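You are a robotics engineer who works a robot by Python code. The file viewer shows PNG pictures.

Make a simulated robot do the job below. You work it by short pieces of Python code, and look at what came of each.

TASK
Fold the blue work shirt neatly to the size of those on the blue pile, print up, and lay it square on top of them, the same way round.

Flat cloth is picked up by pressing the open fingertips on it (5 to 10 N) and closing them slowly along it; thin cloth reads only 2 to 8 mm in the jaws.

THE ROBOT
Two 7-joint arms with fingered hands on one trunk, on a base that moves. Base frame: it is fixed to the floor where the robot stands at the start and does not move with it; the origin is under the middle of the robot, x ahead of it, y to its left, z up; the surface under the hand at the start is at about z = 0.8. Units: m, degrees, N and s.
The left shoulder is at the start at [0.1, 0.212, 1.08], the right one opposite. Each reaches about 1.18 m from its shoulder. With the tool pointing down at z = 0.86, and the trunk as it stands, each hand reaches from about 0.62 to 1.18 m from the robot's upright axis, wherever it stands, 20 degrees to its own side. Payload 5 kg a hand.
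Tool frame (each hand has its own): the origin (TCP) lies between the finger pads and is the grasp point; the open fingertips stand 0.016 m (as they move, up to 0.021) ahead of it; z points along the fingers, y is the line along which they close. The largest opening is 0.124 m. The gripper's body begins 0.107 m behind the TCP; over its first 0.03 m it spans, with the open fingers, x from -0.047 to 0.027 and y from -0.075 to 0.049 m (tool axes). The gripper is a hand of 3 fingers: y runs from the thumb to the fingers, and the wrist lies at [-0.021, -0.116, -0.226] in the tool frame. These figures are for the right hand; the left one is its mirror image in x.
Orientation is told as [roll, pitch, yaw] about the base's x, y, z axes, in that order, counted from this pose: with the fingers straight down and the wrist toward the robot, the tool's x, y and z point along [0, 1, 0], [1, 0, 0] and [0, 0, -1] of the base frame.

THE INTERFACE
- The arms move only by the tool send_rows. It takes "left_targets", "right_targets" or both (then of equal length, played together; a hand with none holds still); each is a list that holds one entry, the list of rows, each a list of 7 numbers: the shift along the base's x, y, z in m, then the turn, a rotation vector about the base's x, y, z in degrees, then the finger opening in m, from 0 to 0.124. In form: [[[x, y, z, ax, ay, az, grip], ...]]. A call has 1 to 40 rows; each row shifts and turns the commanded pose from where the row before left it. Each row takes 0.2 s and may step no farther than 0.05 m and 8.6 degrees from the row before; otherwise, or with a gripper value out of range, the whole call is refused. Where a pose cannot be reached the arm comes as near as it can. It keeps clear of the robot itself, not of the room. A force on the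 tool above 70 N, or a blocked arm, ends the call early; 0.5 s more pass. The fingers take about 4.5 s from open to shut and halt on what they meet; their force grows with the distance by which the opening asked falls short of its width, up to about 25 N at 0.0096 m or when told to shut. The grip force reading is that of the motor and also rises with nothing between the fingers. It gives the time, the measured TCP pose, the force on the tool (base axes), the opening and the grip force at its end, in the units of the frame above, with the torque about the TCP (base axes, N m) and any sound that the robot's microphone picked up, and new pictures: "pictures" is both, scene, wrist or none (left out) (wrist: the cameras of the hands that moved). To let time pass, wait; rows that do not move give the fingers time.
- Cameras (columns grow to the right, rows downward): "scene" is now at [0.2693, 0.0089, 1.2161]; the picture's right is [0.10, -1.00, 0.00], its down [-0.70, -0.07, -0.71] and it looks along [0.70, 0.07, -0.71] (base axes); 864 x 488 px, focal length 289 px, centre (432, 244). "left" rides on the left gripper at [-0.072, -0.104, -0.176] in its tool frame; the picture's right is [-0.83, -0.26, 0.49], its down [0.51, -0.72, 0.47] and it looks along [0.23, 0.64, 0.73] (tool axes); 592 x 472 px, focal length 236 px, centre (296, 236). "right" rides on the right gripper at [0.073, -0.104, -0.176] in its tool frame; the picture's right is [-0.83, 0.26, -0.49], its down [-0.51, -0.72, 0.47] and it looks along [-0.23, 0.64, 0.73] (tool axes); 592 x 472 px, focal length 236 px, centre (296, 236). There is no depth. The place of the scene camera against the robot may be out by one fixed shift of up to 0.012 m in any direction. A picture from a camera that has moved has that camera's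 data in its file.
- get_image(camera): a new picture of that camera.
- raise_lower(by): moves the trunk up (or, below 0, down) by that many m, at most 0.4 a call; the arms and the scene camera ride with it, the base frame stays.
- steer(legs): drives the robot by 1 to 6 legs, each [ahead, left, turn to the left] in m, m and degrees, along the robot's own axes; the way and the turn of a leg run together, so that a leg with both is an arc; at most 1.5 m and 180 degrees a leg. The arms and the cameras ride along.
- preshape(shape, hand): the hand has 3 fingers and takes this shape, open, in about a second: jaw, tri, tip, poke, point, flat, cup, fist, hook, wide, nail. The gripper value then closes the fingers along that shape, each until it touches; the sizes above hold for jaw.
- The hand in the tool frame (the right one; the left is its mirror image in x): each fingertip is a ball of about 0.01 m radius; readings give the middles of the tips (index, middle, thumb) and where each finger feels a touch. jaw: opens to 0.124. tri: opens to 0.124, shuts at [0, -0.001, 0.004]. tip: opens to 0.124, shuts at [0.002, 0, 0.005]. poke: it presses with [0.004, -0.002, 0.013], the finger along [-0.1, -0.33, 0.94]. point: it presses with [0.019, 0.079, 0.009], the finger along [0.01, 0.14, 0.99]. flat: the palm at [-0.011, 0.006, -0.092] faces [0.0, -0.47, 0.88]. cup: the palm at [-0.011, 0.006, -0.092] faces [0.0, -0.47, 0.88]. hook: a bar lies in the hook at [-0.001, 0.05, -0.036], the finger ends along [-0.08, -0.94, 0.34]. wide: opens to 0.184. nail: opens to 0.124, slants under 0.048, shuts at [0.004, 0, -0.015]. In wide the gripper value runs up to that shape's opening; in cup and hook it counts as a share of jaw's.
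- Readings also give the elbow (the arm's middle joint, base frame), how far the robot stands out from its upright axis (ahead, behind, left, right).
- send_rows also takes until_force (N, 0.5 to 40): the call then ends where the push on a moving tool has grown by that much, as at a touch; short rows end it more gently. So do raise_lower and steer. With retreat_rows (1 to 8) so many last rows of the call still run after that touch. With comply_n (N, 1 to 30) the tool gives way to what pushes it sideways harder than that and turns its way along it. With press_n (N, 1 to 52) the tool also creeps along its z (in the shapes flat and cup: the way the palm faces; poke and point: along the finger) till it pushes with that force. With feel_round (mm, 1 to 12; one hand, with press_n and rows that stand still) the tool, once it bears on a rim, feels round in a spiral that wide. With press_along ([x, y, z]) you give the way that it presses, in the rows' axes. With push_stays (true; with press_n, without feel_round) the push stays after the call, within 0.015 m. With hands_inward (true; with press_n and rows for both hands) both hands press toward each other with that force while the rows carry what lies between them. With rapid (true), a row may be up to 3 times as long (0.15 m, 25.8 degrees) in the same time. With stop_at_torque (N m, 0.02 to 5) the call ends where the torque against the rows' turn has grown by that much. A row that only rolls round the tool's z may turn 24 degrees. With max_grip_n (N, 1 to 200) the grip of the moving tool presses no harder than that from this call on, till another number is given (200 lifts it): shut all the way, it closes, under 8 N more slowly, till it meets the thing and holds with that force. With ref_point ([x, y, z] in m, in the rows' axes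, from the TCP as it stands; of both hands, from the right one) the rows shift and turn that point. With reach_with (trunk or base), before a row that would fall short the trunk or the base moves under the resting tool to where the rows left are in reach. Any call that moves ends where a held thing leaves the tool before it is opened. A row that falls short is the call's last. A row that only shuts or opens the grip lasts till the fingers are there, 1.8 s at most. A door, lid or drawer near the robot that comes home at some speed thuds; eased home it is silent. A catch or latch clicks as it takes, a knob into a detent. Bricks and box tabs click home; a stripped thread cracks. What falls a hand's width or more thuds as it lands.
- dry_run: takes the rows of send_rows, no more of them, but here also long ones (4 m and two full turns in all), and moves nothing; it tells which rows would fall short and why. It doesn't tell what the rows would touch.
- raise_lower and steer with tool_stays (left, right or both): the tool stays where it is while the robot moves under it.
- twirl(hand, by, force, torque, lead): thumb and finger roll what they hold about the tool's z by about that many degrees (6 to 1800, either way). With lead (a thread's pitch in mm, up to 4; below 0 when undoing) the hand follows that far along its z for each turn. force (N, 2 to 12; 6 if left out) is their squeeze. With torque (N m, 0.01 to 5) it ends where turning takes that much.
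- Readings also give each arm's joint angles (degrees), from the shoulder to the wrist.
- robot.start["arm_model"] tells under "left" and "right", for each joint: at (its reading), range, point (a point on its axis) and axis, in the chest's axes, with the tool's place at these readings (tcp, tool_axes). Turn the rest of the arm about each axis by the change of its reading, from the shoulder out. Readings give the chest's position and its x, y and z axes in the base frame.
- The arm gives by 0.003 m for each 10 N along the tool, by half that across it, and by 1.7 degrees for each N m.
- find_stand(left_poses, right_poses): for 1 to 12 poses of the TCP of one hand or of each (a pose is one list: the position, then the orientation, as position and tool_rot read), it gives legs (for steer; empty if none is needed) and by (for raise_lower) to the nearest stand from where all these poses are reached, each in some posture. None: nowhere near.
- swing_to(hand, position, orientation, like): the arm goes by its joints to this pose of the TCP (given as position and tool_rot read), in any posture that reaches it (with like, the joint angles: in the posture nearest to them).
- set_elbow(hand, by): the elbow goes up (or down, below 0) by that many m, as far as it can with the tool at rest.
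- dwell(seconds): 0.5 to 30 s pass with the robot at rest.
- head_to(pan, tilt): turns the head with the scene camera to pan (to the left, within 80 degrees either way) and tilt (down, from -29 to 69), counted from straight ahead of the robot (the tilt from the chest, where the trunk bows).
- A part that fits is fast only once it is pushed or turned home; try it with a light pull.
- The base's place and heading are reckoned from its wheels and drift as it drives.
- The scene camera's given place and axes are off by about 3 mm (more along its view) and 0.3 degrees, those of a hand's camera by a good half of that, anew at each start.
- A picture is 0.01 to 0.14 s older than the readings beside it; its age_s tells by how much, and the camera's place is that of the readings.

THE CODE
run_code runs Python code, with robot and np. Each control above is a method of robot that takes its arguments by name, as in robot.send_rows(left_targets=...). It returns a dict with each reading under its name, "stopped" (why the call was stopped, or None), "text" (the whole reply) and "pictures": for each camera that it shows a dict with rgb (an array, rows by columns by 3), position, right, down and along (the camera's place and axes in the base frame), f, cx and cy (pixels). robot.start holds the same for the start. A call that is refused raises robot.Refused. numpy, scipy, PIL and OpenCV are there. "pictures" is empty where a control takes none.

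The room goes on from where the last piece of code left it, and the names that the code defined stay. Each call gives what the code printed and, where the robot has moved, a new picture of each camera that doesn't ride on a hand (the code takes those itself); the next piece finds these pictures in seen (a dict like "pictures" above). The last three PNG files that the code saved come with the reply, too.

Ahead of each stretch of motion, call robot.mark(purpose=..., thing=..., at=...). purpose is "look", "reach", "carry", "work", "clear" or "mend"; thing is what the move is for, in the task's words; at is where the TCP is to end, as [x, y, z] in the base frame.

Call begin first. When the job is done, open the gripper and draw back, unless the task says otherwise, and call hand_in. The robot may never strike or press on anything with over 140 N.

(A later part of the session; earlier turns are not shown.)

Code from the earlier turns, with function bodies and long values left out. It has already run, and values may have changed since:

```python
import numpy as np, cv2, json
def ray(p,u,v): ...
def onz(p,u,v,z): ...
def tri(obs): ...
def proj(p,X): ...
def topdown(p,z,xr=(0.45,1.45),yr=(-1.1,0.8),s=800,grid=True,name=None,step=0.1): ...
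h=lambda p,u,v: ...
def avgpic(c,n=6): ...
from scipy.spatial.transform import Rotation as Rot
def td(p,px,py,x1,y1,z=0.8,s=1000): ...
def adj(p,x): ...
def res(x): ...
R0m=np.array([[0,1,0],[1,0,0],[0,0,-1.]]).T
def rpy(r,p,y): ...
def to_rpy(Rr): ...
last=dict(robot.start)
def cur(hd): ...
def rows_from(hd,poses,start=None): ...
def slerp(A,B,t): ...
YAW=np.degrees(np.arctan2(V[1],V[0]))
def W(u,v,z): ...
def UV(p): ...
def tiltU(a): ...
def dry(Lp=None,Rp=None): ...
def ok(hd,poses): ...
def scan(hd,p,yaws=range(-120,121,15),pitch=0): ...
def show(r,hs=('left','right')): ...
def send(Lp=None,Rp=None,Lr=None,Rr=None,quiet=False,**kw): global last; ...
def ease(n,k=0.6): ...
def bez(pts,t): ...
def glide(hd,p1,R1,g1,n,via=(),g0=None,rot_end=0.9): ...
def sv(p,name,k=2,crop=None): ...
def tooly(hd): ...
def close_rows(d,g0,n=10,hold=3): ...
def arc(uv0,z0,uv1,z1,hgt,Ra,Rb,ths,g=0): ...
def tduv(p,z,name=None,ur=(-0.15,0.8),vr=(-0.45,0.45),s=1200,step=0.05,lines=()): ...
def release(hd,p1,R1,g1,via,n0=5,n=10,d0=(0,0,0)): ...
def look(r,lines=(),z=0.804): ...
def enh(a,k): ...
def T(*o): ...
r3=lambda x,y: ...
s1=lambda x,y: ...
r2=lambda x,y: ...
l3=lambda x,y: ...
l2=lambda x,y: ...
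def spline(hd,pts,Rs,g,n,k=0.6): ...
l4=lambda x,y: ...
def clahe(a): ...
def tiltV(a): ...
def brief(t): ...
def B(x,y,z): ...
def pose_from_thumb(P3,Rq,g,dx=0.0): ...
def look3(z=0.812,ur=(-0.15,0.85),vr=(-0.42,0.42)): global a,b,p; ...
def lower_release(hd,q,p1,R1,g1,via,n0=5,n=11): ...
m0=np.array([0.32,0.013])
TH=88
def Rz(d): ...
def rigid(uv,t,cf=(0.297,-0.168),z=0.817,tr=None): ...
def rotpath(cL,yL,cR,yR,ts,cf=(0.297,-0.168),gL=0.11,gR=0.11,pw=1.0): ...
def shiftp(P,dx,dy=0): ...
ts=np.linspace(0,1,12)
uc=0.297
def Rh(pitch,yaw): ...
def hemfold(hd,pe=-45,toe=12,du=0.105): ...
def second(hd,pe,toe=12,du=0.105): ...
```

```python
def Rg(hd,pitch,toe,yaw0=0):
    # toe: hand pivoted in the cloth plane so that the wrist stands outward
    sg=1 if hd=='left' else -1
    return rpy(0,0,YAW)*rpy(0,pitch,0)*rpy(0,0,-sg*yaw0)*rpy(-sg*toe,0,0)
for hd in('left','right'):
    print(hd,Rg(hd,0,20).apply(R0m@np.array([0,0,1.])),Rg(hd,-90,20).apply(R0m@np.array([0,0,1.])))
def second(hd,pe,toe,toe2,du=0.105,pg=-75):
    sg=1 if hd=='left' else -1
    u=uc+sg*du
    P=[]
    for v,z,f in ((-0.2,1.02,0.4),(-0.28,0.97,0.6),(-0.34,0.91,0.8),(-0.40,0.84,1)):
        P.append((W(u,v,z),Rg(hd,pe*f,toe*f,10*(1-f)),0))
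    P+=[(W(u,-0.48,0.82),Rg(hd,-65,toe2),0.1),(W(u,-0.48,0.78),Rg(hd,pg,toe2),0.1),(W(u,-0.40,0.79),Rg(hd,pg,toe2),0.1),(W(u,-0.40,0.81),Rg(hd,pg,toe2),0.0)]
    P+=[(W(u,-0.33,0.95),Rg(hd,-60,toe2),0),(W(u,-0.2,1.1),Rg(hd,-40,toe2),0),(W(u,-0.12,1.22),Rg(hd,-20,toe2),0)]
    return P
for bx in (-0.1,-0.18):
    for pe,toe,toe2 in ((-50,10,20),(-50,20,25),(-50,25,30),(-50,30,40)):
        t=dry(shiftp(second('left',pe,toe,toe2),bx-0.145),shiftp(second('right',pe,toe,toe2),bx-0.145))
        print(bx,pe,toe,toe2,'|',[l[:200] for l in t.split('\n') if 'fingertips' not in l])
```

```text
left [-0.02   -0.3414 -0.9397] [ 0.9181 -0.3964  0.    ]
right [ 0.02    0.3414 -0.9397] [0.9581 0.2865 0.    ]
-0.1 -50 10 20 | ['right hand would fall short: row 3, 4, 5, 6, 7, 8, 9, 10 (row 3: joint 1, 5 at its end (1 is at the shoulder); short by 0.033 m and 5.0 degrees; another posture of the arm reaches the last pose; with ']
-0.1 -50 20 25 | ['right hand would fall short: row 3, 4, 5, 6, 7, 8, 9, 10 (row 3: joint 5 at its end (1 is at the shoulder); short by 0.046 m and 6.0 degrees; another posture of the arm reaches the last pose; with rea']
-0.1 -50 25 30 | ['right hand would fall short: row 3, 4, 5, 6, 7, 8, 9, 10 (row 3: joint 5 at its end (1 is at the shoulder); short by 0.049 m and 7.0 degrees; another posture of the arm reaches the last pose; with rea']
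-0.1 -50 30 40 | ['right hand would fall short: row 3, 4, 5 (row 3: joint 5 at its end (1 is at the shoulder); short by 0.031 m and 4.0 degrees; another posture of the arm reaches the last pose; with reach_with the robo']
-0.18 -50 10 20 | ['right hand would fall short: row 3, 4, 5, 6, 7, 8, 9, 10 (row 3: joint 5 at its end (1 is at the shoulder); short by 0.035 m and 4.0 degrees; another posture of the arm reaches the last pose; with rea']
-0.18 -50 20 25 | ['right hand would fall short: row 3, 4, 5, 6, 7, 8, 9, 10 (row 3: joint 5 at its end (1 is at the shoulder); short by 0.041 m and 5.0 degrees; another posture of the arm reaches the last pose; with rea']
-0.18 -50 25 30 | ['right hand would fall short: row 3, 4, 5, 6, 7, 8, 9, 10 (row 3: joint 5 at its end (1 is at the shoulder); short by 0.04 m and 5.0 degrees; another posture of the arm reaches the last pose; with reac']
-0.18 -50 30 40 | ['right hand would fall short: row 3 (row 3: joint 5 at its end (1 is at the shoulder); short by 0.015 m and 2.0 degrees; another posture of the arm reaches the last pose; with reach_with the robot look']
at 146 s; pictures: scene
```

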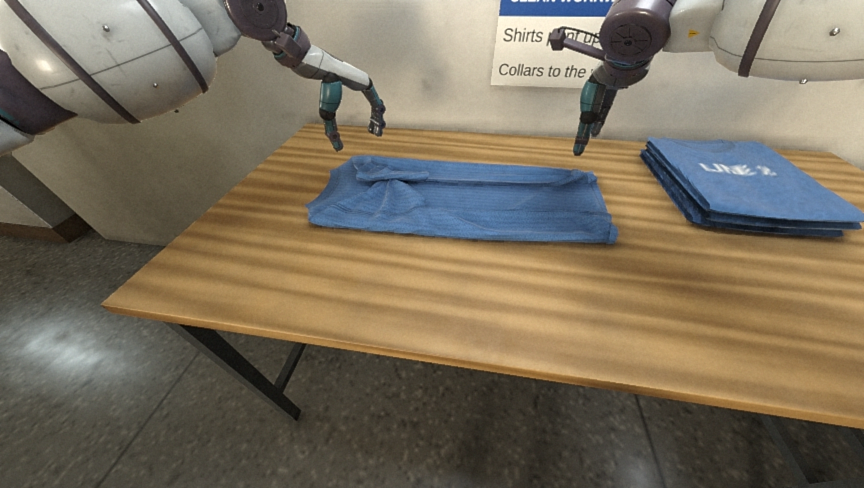

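```python
from scipy.optimize import least_squares
AM=robot.start['arm_model']
def fk(hd,q,cp=None,ca=None):
    m=AM[hd]; cp=np.array(last['chest position']) if cp is None else cp; ca=np.array(last['chest axes']).T if ca is None else ca
    Rm=np.eye(3); t=np.zeros(3); pts=[]
    for i in range(7):
        ax=np.array(m['axis'][i]); ax=ax/np.linalg.norm(ax); pt=np.array(m['point'][i])
        pts.append(cp+ca@(Rm@pt+t))
        Ri=Rot.from_rotvec(ax*np.radians(q[i]-m['at'][i])).as_matrix()
        t=Rm@(pt-Ri@pt)+t; Rm=Rm@Ri
    P=cp+ca@(Rm@np.array(m['tcp'])+t); Tm=ca@Rm@np.array(m['tool_axes']).T
    return P,Tm,pts
for hd in('left','right'):
    P,Tm,pts=fk(hd,last[hd+'_joint angles']); print(P.round(3),cur(hd)[0],(Tm-cur(hd)[1].as_matrix()@R0m).round(2).max(),pts[3].round(3),last[hd+'_elbow'])
def ik(hd,P,Rq,ez,q0,bx=0.145,by=0,lim=False):
    cp=np.array(last['chest position'])+[bx-last['robot x, y, heading'][0],by,0]
    Tt=Rq.as_matrix()@R0m
    def f(q):
        p_,Tm,pts=fk(hd,q,cp)
        return np.r_[(p_-P)*10,Rot.from_matrix(Tm@Tt.T).as_rotvec()*2,(pts[3][2]-ez)*1.0]
    s=least_squares(f,q0,x_scale=30)
    return s.x,np.abs(s.fun[:6]).max(),fk(hd,s.x,cp)[2][3]
for hd in('right','left'):
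  for ez in (1.15,1.05,0.95,0.85):
    q=np.array(last[hd+'_joint angles'],float)
    sg=1 if hd=='left' else -1
    print(hd,'elbow z',ez)
    seq=[(0.07,(W(uc+sg*.105,0.17,0.815),Rg(hd,-2.5,0,10),0)),(0.07,(W(uc+sg*.105,0.0,1.0),Rg(hd,-20,5,5),0))]+[(-0.15,x) for x in second(hd,-50,15,22)]
    for i,(bx,(P,Rq,g)) in enumerate(seq):
        q,e,el=ik(hd,P,Rq,ez,q,bx)
        if i in(0,2,4,5,7,9,12): print('  ',i,q.round(0),round(e,3),el.round(2))
```

```text
[0.998 0.239 0.935] [0.9978 0.2384 0.9352] 0.0 [0.562 0.576 1.078] [0.5619, 0.5761, 1.078]
[ 1.03  -0.244  0.935] [ 1.0293 -0.2432  0.9342] 0.0 [ 0.594 -0.52   1.214] [0.5942, -0.5201, 1.2139]
right elbow z 1.15
   0 [ 138.   20. -122.   58.  -90.   39. -141.] 0.0 [ 0.63 -0.34  1.15]
   2 [ 138.   42.  -91.  101. -130.   63. -112.] 0.0 [ 0.33 -0.5   1.15]
   4 [ 142.   49. -118.  130. -177.   69.  -66.] 0.0 [ 0.29 -0.55  1.15]
   5 [ 142.   41. -138.  135. -200.   87.  -46.] 0.0 [ 0.33 -0.51  1.15]
   7 [ 137.   -8. -179.  128. -191.  140.    1.] 0.002 [ 0.43 -0.15  1.13]
   9 [ 140.   18. -163.  123. -219.  117.  -25.] 0.0 [ 0.41 -0.35  1.15]
   12 [ 135.   33.  -65.   77. -118.   65. -129.] 0.0 [ 0.37 -0.44  1.15]
right elbow z 1.05
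   0 [ 123.   23.  -89.   58. -114.   54. -145.] 0.0 [ 0.63 -0.37  1.05]
   2 [ 121.   39.  -68.  101. -136.   73. -122.] 0.0 [ 0.35 -0.49  1.05]
   4 [ 123.   52.  -96.  130. -177.   70.  -80.] 0.0 [ 0.28 -0.57  1.05]
   5 [ 125.   50. -118.  135. -204.   81.  -61.] 0.0 [ 0.29 -0.56  1.05]
   7 [ 127.   30. -153.  128. -237.  115.  -44.] 0.0 [ 0.38 -0.44  1.05]
   9 [ 127.   40. -140.  123. -237.   97.  -43.] 0.0 [ 0.34 -0.5   1.05]
   12 [ 120.   21.  -34.   77. -137.   81. -141.] 0.0 [ 0.41 -0.37  1.05]
right elbow z 0.95
   0 [ 108.   19.  -54.   58. -137.   67. -156.] 0.0 [ 0.62 -0.34  0.95]
   2 [ 106.   31.  -46.  101. -146.   83. -135.] 0.0 [ 0.36 -0.44  0.95]
   4 [ 102.   51.  -73.  130. -177.   71.  -95.] 0.0 [ 0.26 -0.56  0.95]
   5 [ 103.   54.  -94.  135. -206.   74.  -75.] 0.0 [ 0.24 -0.58  0.95]
   7 [ 109.   48. -127.  128. -250.   93.  -55.] 0.0 [ 0.28 -0.55  0.95]
   9 [ 107.   51. -114.  123. -246.   81.  -53.] 0.0 [ 0.26 -0.56  0.95]
   12 [ 112.   -1.   -0.   77. -167.   93. -163.] 0.005 [ 0.43 -0.2   0.99]
right elbow z 0.85
   0 [  96.   -4.   -2.   58. -179.   78. -182.] 0.002 [ 0.61 -0.18  0.86]
   2 [  91.  -25.   15.  101. -198.   93. -198.] 0.0 [ 0.33 -0.02  0.85]
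   4 [  68.  -56.   31.  130. -183.   70. -233.] 0.0 [0.13 0.17 0.85]
   5 [  53.  -62.   37.  135. -154.   65. -251.] 0.0 [0.05 0.2  0.85]
   7 [  56.  -63.   66.  128. -107.   86. -281.] 0.0 [0.05 0.2  0.85]
   9 [  66.  -60.   66.  123. -115.   81. -279.] 0.0 [0.1  0.19 0.85]
   12 [ 112.   -1.   -0.   78. -167.   92. -163.] 0.017 [ 0.43 -0.2   0.99]
left elbow z 1.15
   0 [ 138.   16. -126.   52.  104.  -35.   24.] 0.0 [0.64 0.31 1.15]
   2 [138.  44. -92.  98.  56. -54.  58.] 0.0 [0.32 0.52 1.15]
   4 [ 144.   55. -122.  128.   -1.  -54.  113.] 0.0 [0.24 0.59 1.15]
   5 [ 145.   51. -142.  133.  -30.  -70.  136.] 0.0 [0.27 0.57 1.15]
   7 [ 138.    6. -181.  126.  -38. -133.  170.] 0.001 [0.43 0.26 1.14]
   9 [ 140.  -20. -199.  120.    4. -130.  212.] 0.0 [0.4  0.06 1.15]
   12 [ 134.  -31. -295.   72.  -35.  -86.  332.] 0.0 [ 0.38 -0.    1.15]
left elbow z 1.05
   0 [123.  20. -88.  52.  72. -51.  24.] 0.0 [0.64 0.34 1.05]
   2 [121.  42. -68.  98.  50. -65.  48.] 0.0 [0.33 0.5  1.05]
   4 [122.  59. -95. 128.   4. -54.  96.] 0.0 [0.23 0.6  1.05]
   5 [ 124.   60. -117.  133.  -30.  -62.  121.] 0.0 [0.22 0.61 1.05]
   7 [ 127.   46. -150.  126.  -70.  -97.  142.] 0.0 [0.3  0.54 1.05]
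   9 [ 127.   50. -139.  120.  -67.  -84.  145.] 0.0 [0.28 0.56 1.05]
   12 [119.  20. -30.  72.  48. -79.  29.] 0.0 [0.41 0.36 1.05]
left elbow z 0.95
   0 [108.  15. -50.  52.  44. -65.  13.] 0.0 [0.63 0.3  0.95]
   2 [105.  33. -44.  98.  41. -77.  37.] 0.0 [0.35 0.45 0.95]
   4 [ 98.  57. -67. 128.   8. -56.  79.] 0.0 [0.21 0.6  0.95]
   5 [ 95.  63. -84. 133. -27. -55. 106.] 0.0 [0.17 0.62 0.95]
   7 [ 101.   61. -116.  126.  -80.  -75.  136.] 0.0 [0.18 0.61 0.95]
   9 [ 101.   59. -106.  120.  -75.  -66.  138.] 0.0 [0.2  0.6  0.95]
   12 [114.   1.   0.  72.  21. -91.  12.] 0.007 [0.43 0.22 1.01]
left elbow z 0.85
   0 [ 99.  -4.  -2.  52.   5. -75.  -8.] 0.006 [0.61 0.17 0.89]
   2 [ 92. -20.  16.  98.  -8. -95. -20.] 0.0 [0.35 0.06 0.85]
   4 [ 78. -50.  43. 128.   3. -82. -57.] 0.0 [ 0.19 -0.14  0.85]
   5 [ 72. -56.  56. 133.  27. -81. -73.] 0.0 [ 0.14 -0.17  0.85]
   7 [  79.  -55.   90.  126.   67. -104.  -93.] 0.0 [ 0.16 -0.16  0.85]
   9 [ 80. -53.  81. 120.  61. -95. -93.] 0.0 [ 0.18 -0.15  0.85]
   12 [114.   1.   0.  72.  21. -90.  12.] 0.019 [0.43 0.22 1.  ]
at 146 s; pictures: none, as the robot has not moved
```

```python
cL,yL,cR,yR=(0.49,0.002),-35,(0.075,0.027),-45
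def rotpath(ts,cf=(0.297,-0.168),zL=0.822,zR=0.816):
    Lp=[(rigid(cL,t,cf,zL),rpy(0,-3,yL+TH*t),0.124) for t in ts]
    Rp=[(rigid(cR,t,cf,zR),rpy(0,-1,yR+TH*t),0.11) for t in ts]
    return Lp,Rp
Lp,Rp=rotpath(np.linspace(0,1,7))
for hd,PP,q in(('right',Rp,[123,35,-85,85,70,-65,10]),('left',Lp,last['left_joint angles'])):
    for ez in(1.08,):
        q=np.array(q,float)
        for P,Rq,g in PP:
            q,e,el=ik(hd,P,Rq,ez,q,0.07); print(hd,P.round(3),q.round(0),round(e,3),el.round(2))
Lp,Rp=rotpath(np.linspace(0,1,14))
print(brief(dry(shiftp(Lp,-0.075),None)))
# path of the joint-space flip
q0=np.array(last['right_joint angles'],float)
q1,e,el=ik('right',W(*cR,0.90),rpy(0,-1,yR),1.08,np.array([123,35,-85,85,70,-65,10.]),0.07); print(q1.round(1))
cp=np.array(last['chest position'])+[-0.075,0,0]
for t in np.linspace(0,1,9): print(fk('right',q0+(q1-q0)*t,cp)[0].round(3))
```

```text
right [ 0.987 -0.226  0.816] [128.  37. -96.  88.  53. -89.  98.] 0.0 [ 0.58 -0.47  1.08]
right [ 1.019 -0.22   0.816] [128.  37. -96.  84.  53. -78.  83.] 0.0 [ 0.58 -0.47  1.08]
right [ 1.047 -0.199  0.816] [128.  36. -96.  80.  57. -67.  68.] 0.0 [ 0.58 -0.47  1.08]
right [ 1.067 -0.163  0.816] [128.  34. -96.  76.  63. -58.  53.] 0.0 [ 0.59 -0.45  1.08]
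right [ 1.076 -0.117  0.816] [128.  31. -97.  71.  72. -52.  35.] 0.0 [ 0.61 -0.42  1.08]
right [ 1.071 -0.061  0.816] [128.  27. -97.  68.  83. -48.  17.] 0.0 [ 0.62 -0.4   1.08]
right [ 1.051 -0.002  0.816] [128.  24. -97.  66.  94. -46.  -0.] 0.0 [ 0.63 -0.37  1.08]
left [0.987 0.19  0.822] [128.  46. -96.  86.  87. -45.   6.] 0.0 [0.53 0.53 1.08]
left [0.913 0.182 0.822] [128.  52. -96. 103.  65. -52.  40.] 0.0 [0.5  0.57 1.08]
left [0.843 0.164 0.822] [128.  54. -96. 117.  52. -66.  67.] 0.0 [0.49 0.57 1.08]
left [0.778 0.135 0.822] [128.  50. -96. 127.  47. -83.  90.] 0.0 [0.51 0.56 1.08]
left [0.72  0.099 0.822] [ 128.   42.  -96.  132.   50. -101.  111.] 0.0 [0.55 0.51 1.08]
left [0.673 0.057 0.822] [ 128.   32.  -96.  132.   59. -114.  133.] 0.0 [0.6  0.43 1.08]
left [0.635 0.012 0.822] [ 128.   22.  -96.  128.   72. -122.  156.] 0.0 [0.63 0.35 1.08]
['every row is in reach']
[126.6  37.1 -84.3  87.5  51.5 -97.9  90.8]
[ 0.955 -0.244  0.935]
[ 0.954 -0.091  0.953]
[0.969 0.006 1.041]
[1.014 0.017 1.138]
[ 1.073 -0.04   1.184]
[ 1.116 -0.122  1.156]
[ 1.119 -0.188  1.074]
[ 1.073 -0.221  0.976]
[ 0.987 -0.226  0.9  ]
at 146 s; pictures: scene
```

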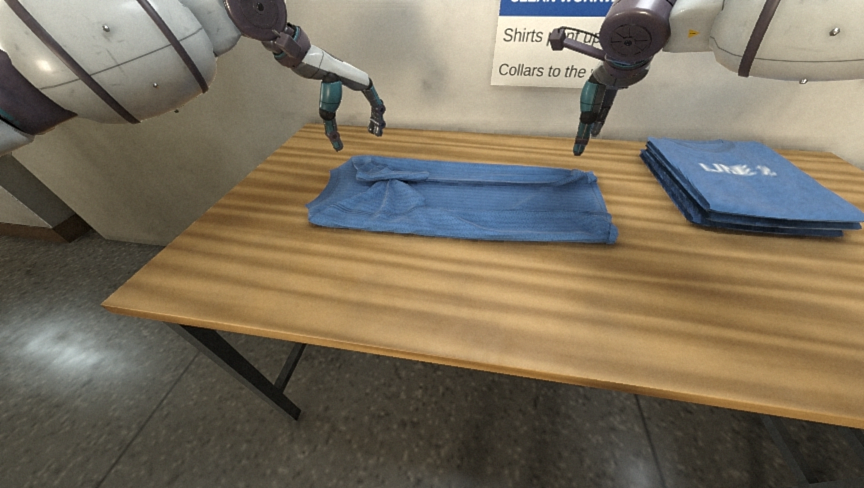

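```python
cL,yL=(0.49,0.004),-40
hov=W(*cR,0.90)
robot.mark(purpose="reach",thing="blue work shirt (both ends, to turn it)",at=[float(x) for x in hov])
r=robot.steer(legs=[[-0.075,0,0]]); last.update(r); print(r['stopped'],r['robot x, y, heading'])
try:
    r=robot.swing_to(hand='right',position=[float(x) for x in hov],orientation=[0,-1,yR],like=[127,37,-85,87,52,-98,91]); last.update(r)
    show(r,['left','right']); print(r['right_joint angles'],r['right_elbow'],r['time_s'])
except robot.Refused as e: print('REF',e)
```

```text
None [0.0742, -0.0015, -0.0]
t 154.0 stopped None
left [0.9227, 0.2383, 0.9349] uv [ 0.5345 -0.0647] [-0.3, -0.5, -39.8] F [0.6, 0.0, -0.3] open 0.0756 ff 0.1 tips [[-0.0093, 0.0465, 0.0052], [0.0159, 0.0473, 0.0054], [-0.0001, -0.0489, 0.0036]]
right [0.9876, -0.2258, 0.9004] uv [0.075  0.0272] [0.2, -0.9, -45.0] F [-0.3, 0.1, -0.4] open 0.0726 ff 0.2 tips [[0.0074, 0.0468, 0.0045], [-0.0159, 0.0476, 0.0051], [0.0003, -0.0483, 0.0035]]
[124.4, 37.0, -80.7, 87.7, 49.5, -99.3, 89.6] [0.5811, -0.4718, 1.065] 154.0
at 154 s; pictures: scene
```

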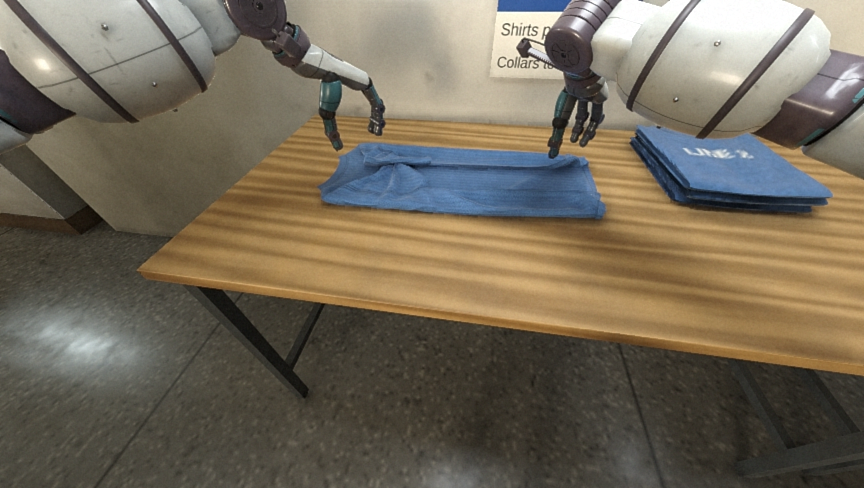

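```python
look3()
Lp,Rp=rotpath(np.linspace(0,1,20))
print(brief(dry(Lp,Rp)))
print(last['robot x, y, heading'],last['chest position'])
for bx in (-0.15,):
    t=dry(shiftp(second('left',-50,12,22),bx-0.07),shiftp(second('right',-50,12,22),bx-0.07))
    print(bx,brief(t))
```

```text
['every row is in reach']
[0.0739, -0.0015, -0.0] [0.1606, -0.0016, 1.0874]
-0.15 ['every row is in reach']
at 154 s; pictures: scene, s.png, t.png, w.png
```

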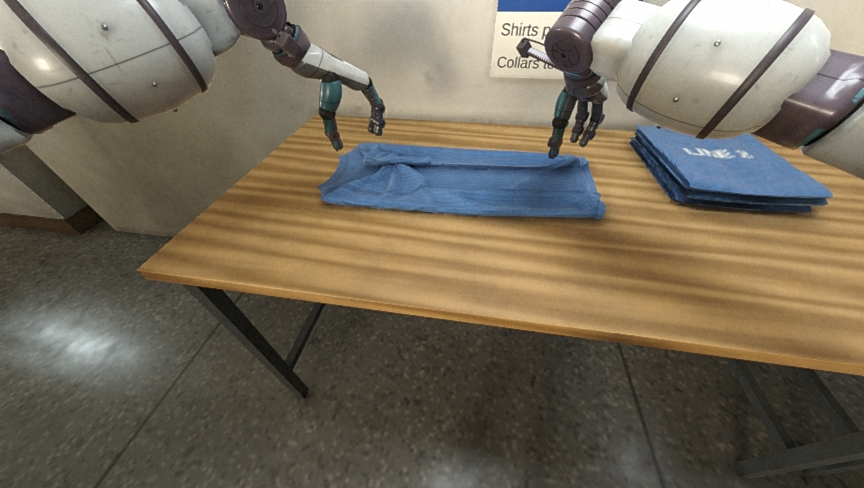

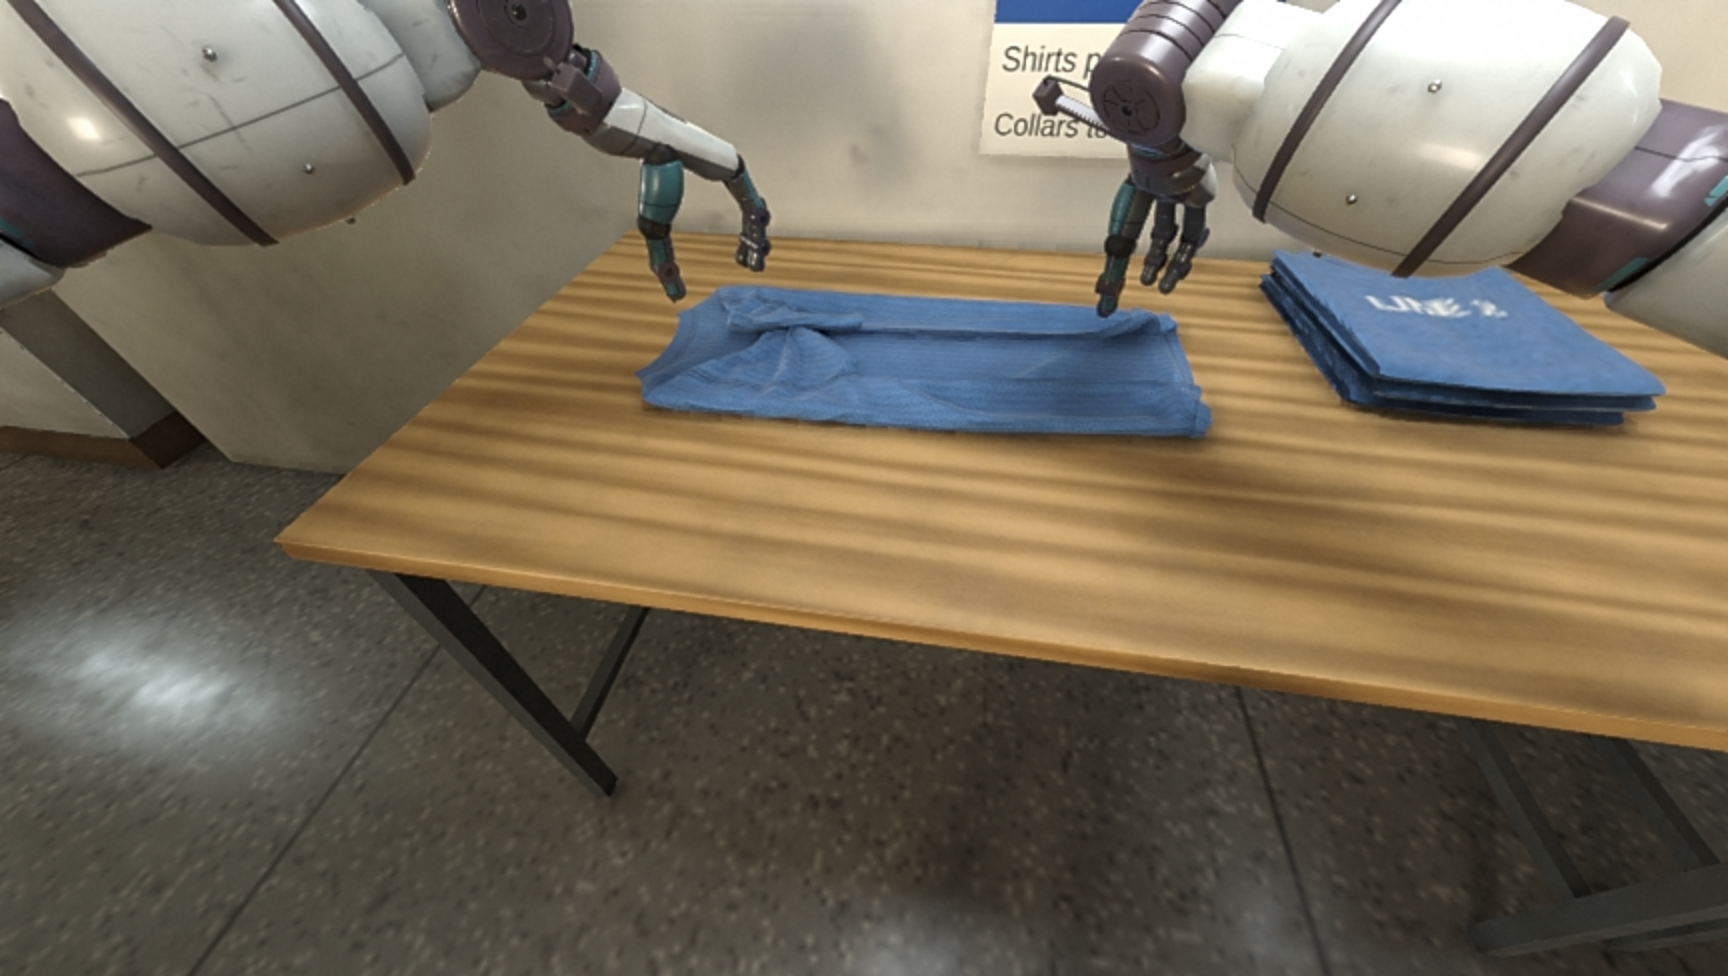

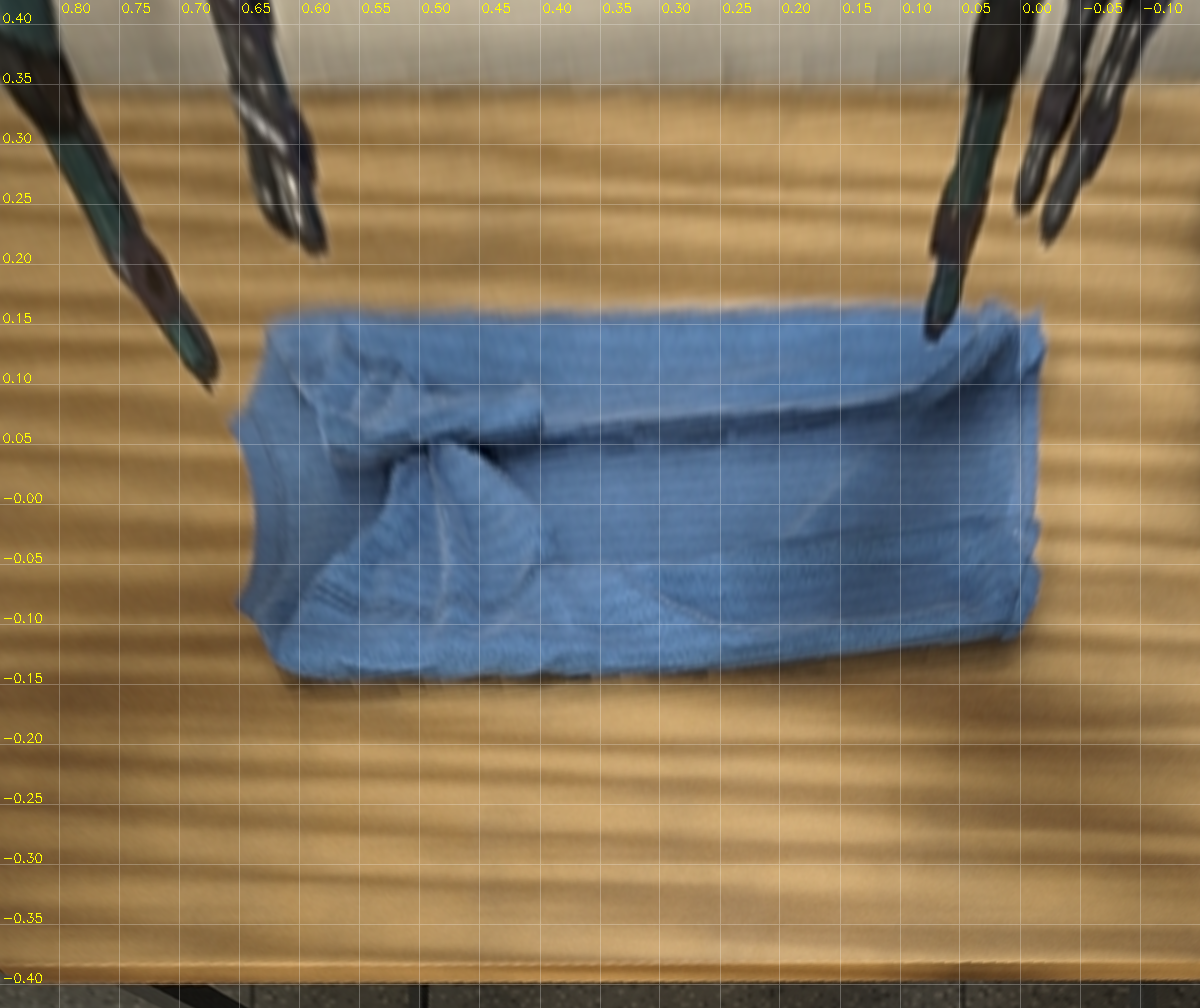

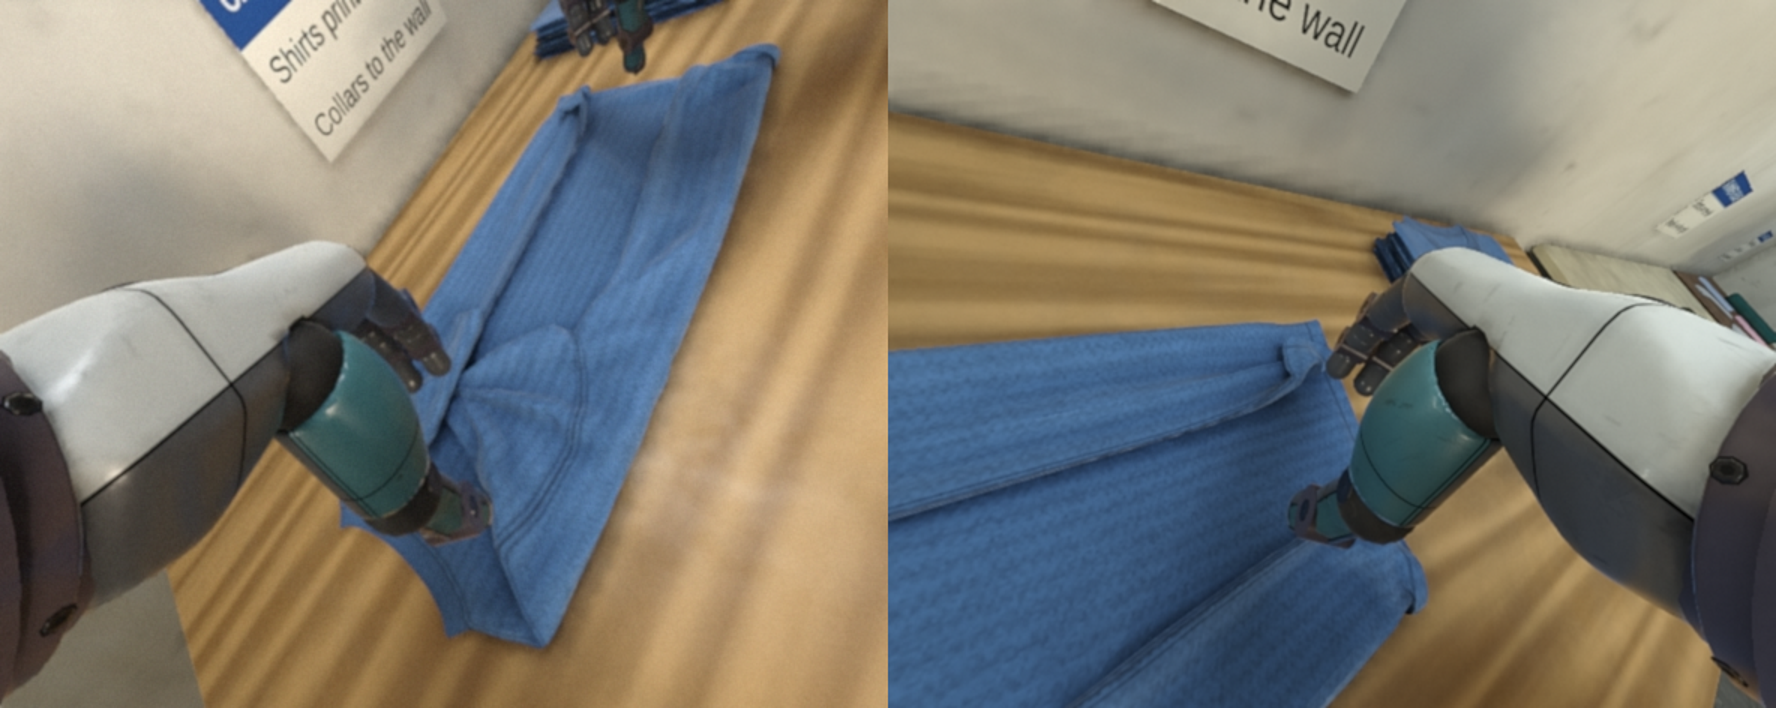

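```python
qL=W(*cL,0.830); qR=W(*cR,0.820)
Lp=glide('left',qL,rpy(0,-3,yL),0.124,11,via=[qL+[0,0,0.09]])
Rp=glide('right',qR,rpy(0,-1,yR),0.10,11)
robot.mark(purpose="reach",thing="blue work shirt (both ends, to turn it)",at=[float(x) for x in qR])
r=send(Lp,Rp)
r=send(Lr=[[0,0,0,0,0,0,0.124]]*4,Rr=[[0,0,0,0,0,0,0.10]]*4,press_n=5)
print(r['text'][:900])
look3()
```

```text
t 156.6 stopped None
left [0.989, 0.1903, 0.8292] uv [0.4905 0.0043] [0.1, -2.8, -39.9] F [0.1, 0.4, -0.2] open 0.1231 ff 0.1 tips [[-0.0091, 0.0693, 0.0038], [0.0147, 0.0717, 0.0051], [-0.0001, -0.073, 0.0019]]
right [0.9877, -0.2256, 0.8205] uv [0.0752 0.0273] [-0.2, -1.3, -44.9] F [0.1, 0.0, -0.3] open 0.1 ff 0.1 tips [[0.0076, 0.0601, 0.0057], [-0.0161, 0.0592, 0.0049], [0.0003, -0.0615, 0.0032]]
t 158.0 stopped None
left [0.9892, 0.1897, 0.821] uv [0.4899 0.0045] [0.1, -2.8, -40.0] F [0.2, 0.1, -0.3] open 0.1231 ff 0.0 tips [[-0.0091, 0.0693, 0.0038], [0.0147, 0.0717, 0.0051], [-0.0001, -0.073, 0.0019]]
right [0.9871, -0.2256, 0.8138] uv [0.0752 0.0267] [-0.1, -1.1, -44.8] F [0.5, 0.0, 5.0] open 0.1 ff 0.0 tips [[0.0076, 0.0601, 0.0057], [-0.0163, 0.0601, 0.0056], [0.0003, -0.0615, 0.0032]]
time_s: 158.0
left_position: [0.9892, 0.1897, 0.821]
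left_tool_rot: [0.1, -2.8, -40.0]
left_ft_force: [0.2, 0.1, -0.3]
left_mean force: [0.14, 0.26, -0.38]
left_ft_torque: [-0.03, 0.02, -0.02]
left_opening: 0.1231
left_finger_force: 0.0
left_shape: jaw
left_fingertips: [[-0.0091, 0.0693, 0.0038], [0.0147, 0.0717, 0.0051], [-0.0001, -0.073, 0.0019]]
left_joint angles: [117.5, 45.4, -80.2, 83.6, 85.2, -52.8, -3.2]
left_elbow: [0.5339, 0.5272, 1.025]
right_position: [0.9871, -0.2256, 0.8138]
right_tool_rot: [-0.1, -1.1, -44.8]
right_ft_force: [0.5, 0.0, 5.0]
right_mean force: [0.13, 0.06, 1.67]
right_ft_torque: [-0.01, 0.19, -0.04]
right_opening: 0.1
right_finger_force: 0.0
right_shape: jaw
right_fingertips: [[0.0076, 0.0601, 0.0057], [-0.0163, 0.0601, 0.0056], [0.0003, -0.0615, 0.0032]]
right_joint angles: [118.5, 37.0, -82.5, 87.7, 45.3, -95.0, 92.5]
right_elbow: [0.5779, -0.4721, 1.023]
at 158 s; pictures: scene, s.png, t.png, w.png
```

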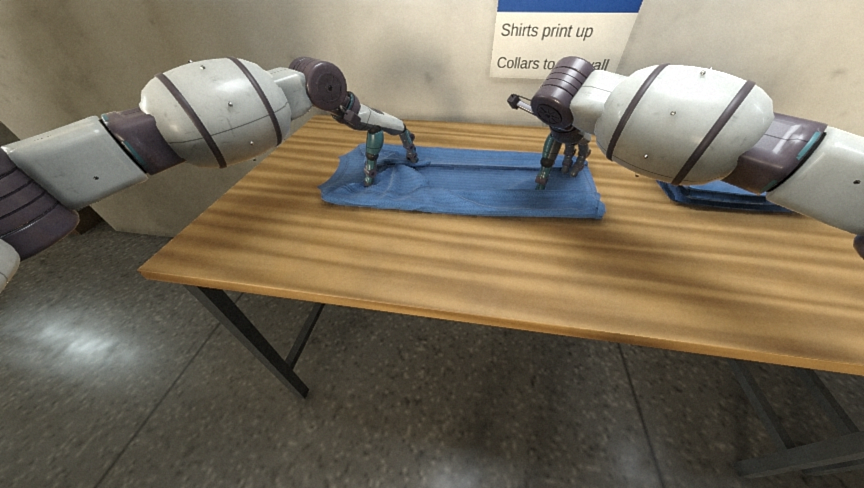

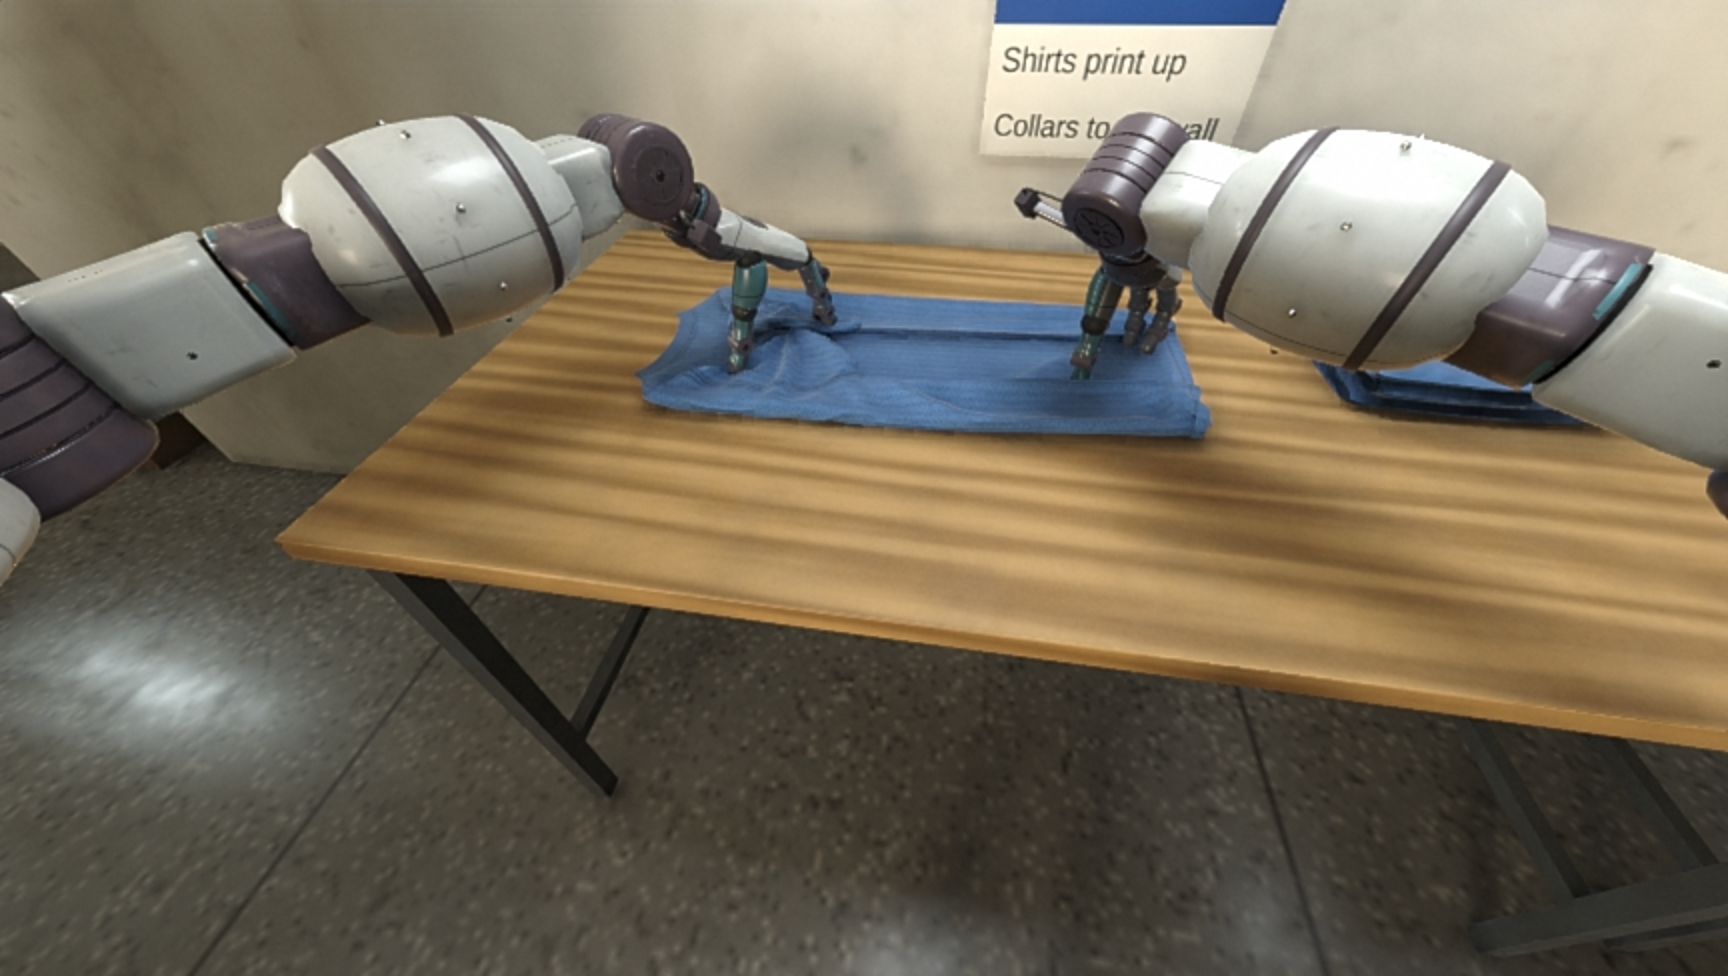

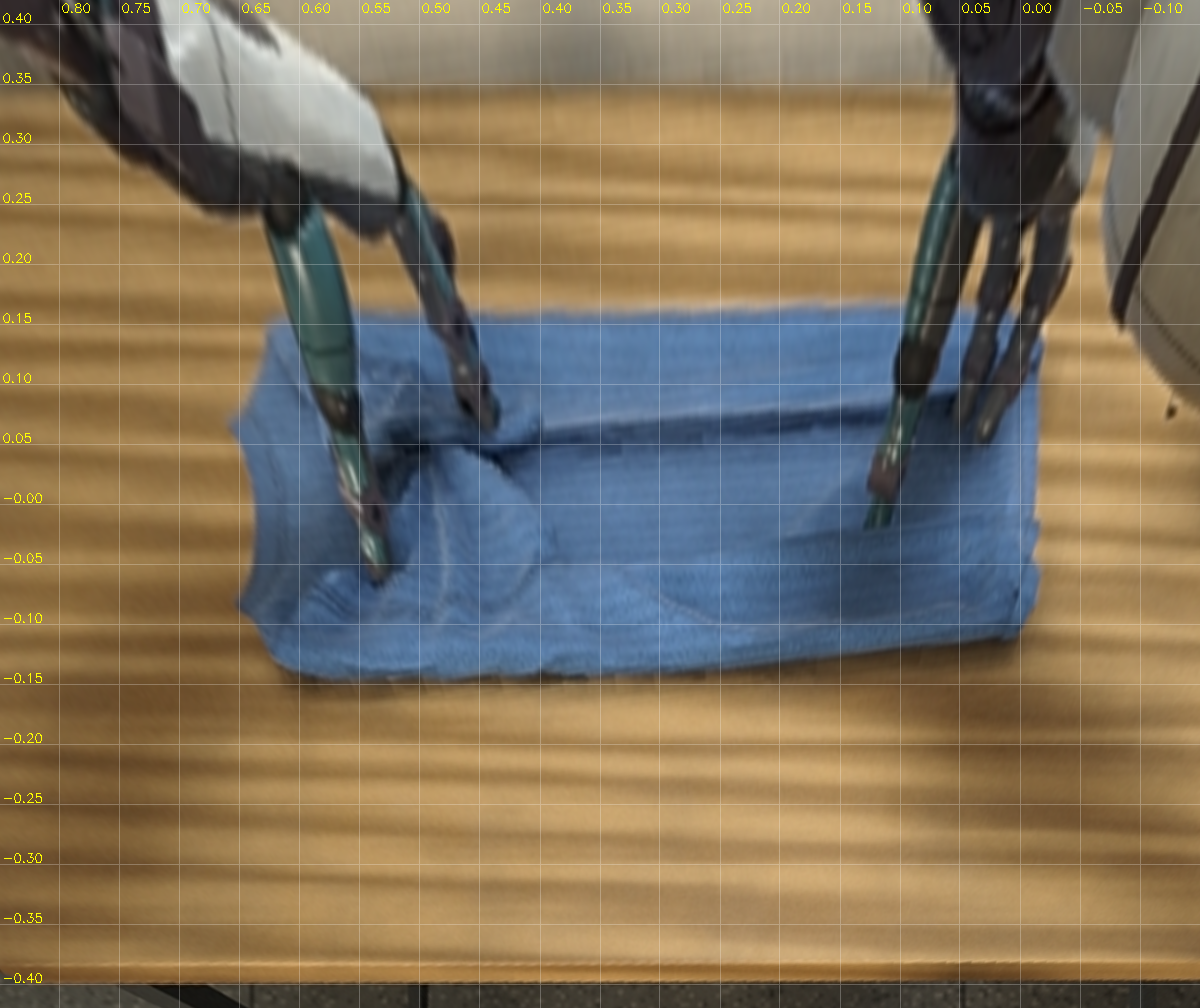

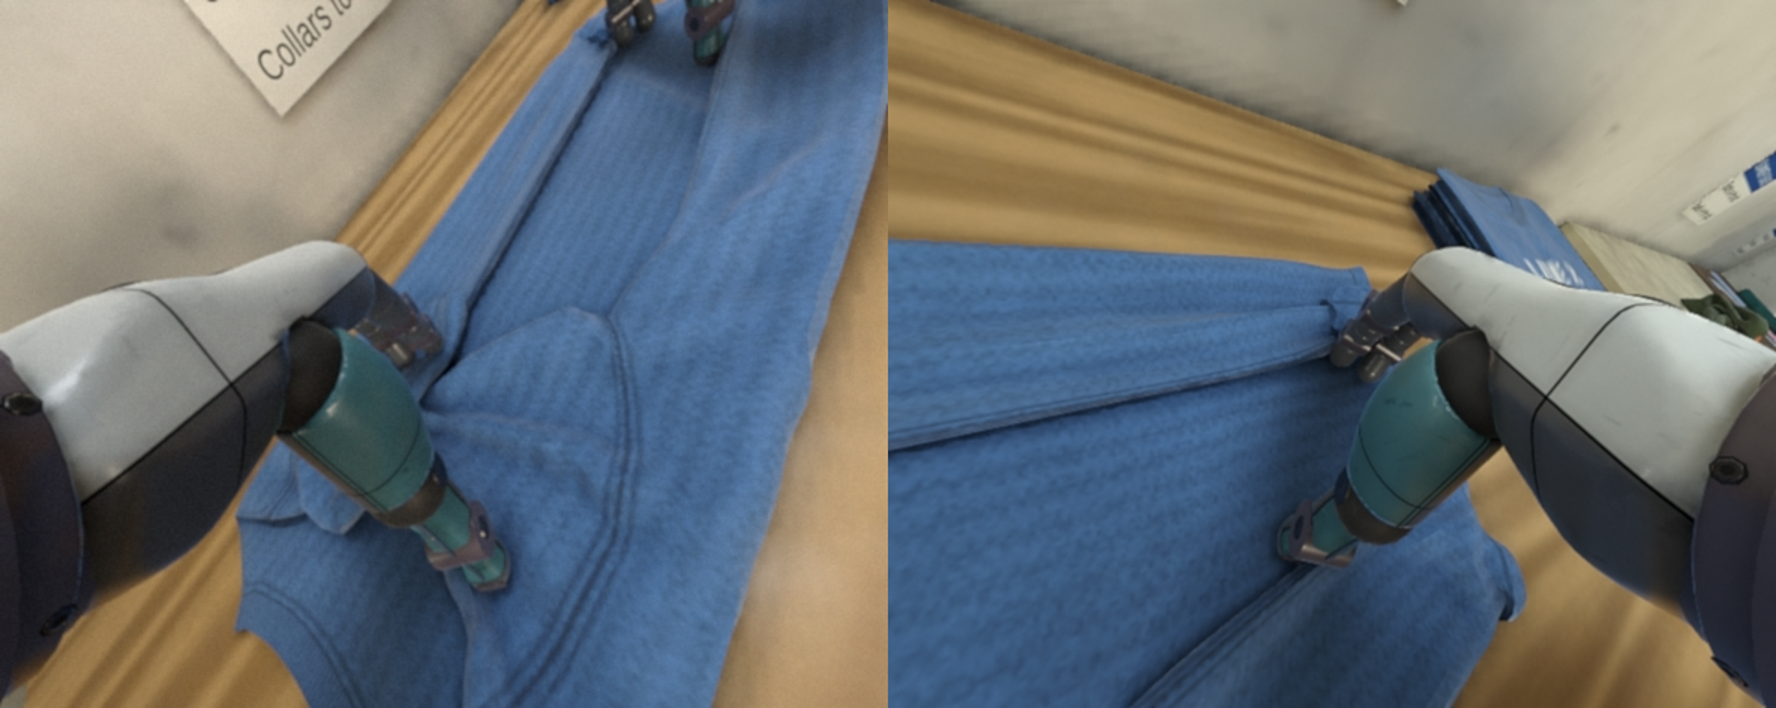

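```python
CF=(0.297,-0.168)
def turnrows(t0,ts,pL=-1.6,pR=-1.0):
    out=[]
    for hd,c,y,pt,g in(('left',cL,yL,pL,0.124),('right',cR,yR,pR,0.10)):
        P=[(rigid(c,t,CF,0.82),rpy(0,pt,y+TH*t),g) for t in ts]
        st=(rigid(c,t0,CF,0.82),cur(hd)[1])
        out.append(rows_from(hd,P,start=st))
    return out
ts=[0,0,0,0,0]+list(0.36*ease(12,0.7))
Lr,Rr_=turnrows(0,ts)
robot.mark(purpose="work",thing="blue work shirt (turn it on the table, collar toward me)",at=[float(x) for x in rigid(cR,1,CF,0.814)])
r=send(Lr=Lr,Rr=Rr_,press_n=5)
look3(ur=(-0.15,0.85),vr=(-0.5,0.38))
print(r['left_joint angles'],r['right_joint angles'])
```

```text
t 161.9 stopped None
left [0.8342, 0.1601, 0.8148] uv [ 0.4513 -0.1485] [0.1, -1.7, -8.5] F [2.4, 1.1, 6.9] open 0.1125 ff 0.0 tips [[-0.0083, 0.0701, 0.0042], [0.0156, 0.0721, 0.0049], [-0.0013, -0.0672, 0.002]]
right [1.0495, -0.1949, 0.8133] uv [0.1095 0.0872] [-0.2, -0.7, -13.7] F [-1.6, -1.0, 3.8] open 0.0921 ff 0.5 tips [[0.0076, 0.0558, 0.0048], [-0.0165, 0.0552, 0.0051], [-0.0013, -0.0596, 0.0029]]
[114.5, 53.5, -80.3, 117.1, 51.2, -71.3, 58.7] [117.9, 35.6, -80.5, 79.2, 49.8, -73.0, 60.7]
at 165 s; pictures: scene, s.png, t.png, w.png
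```

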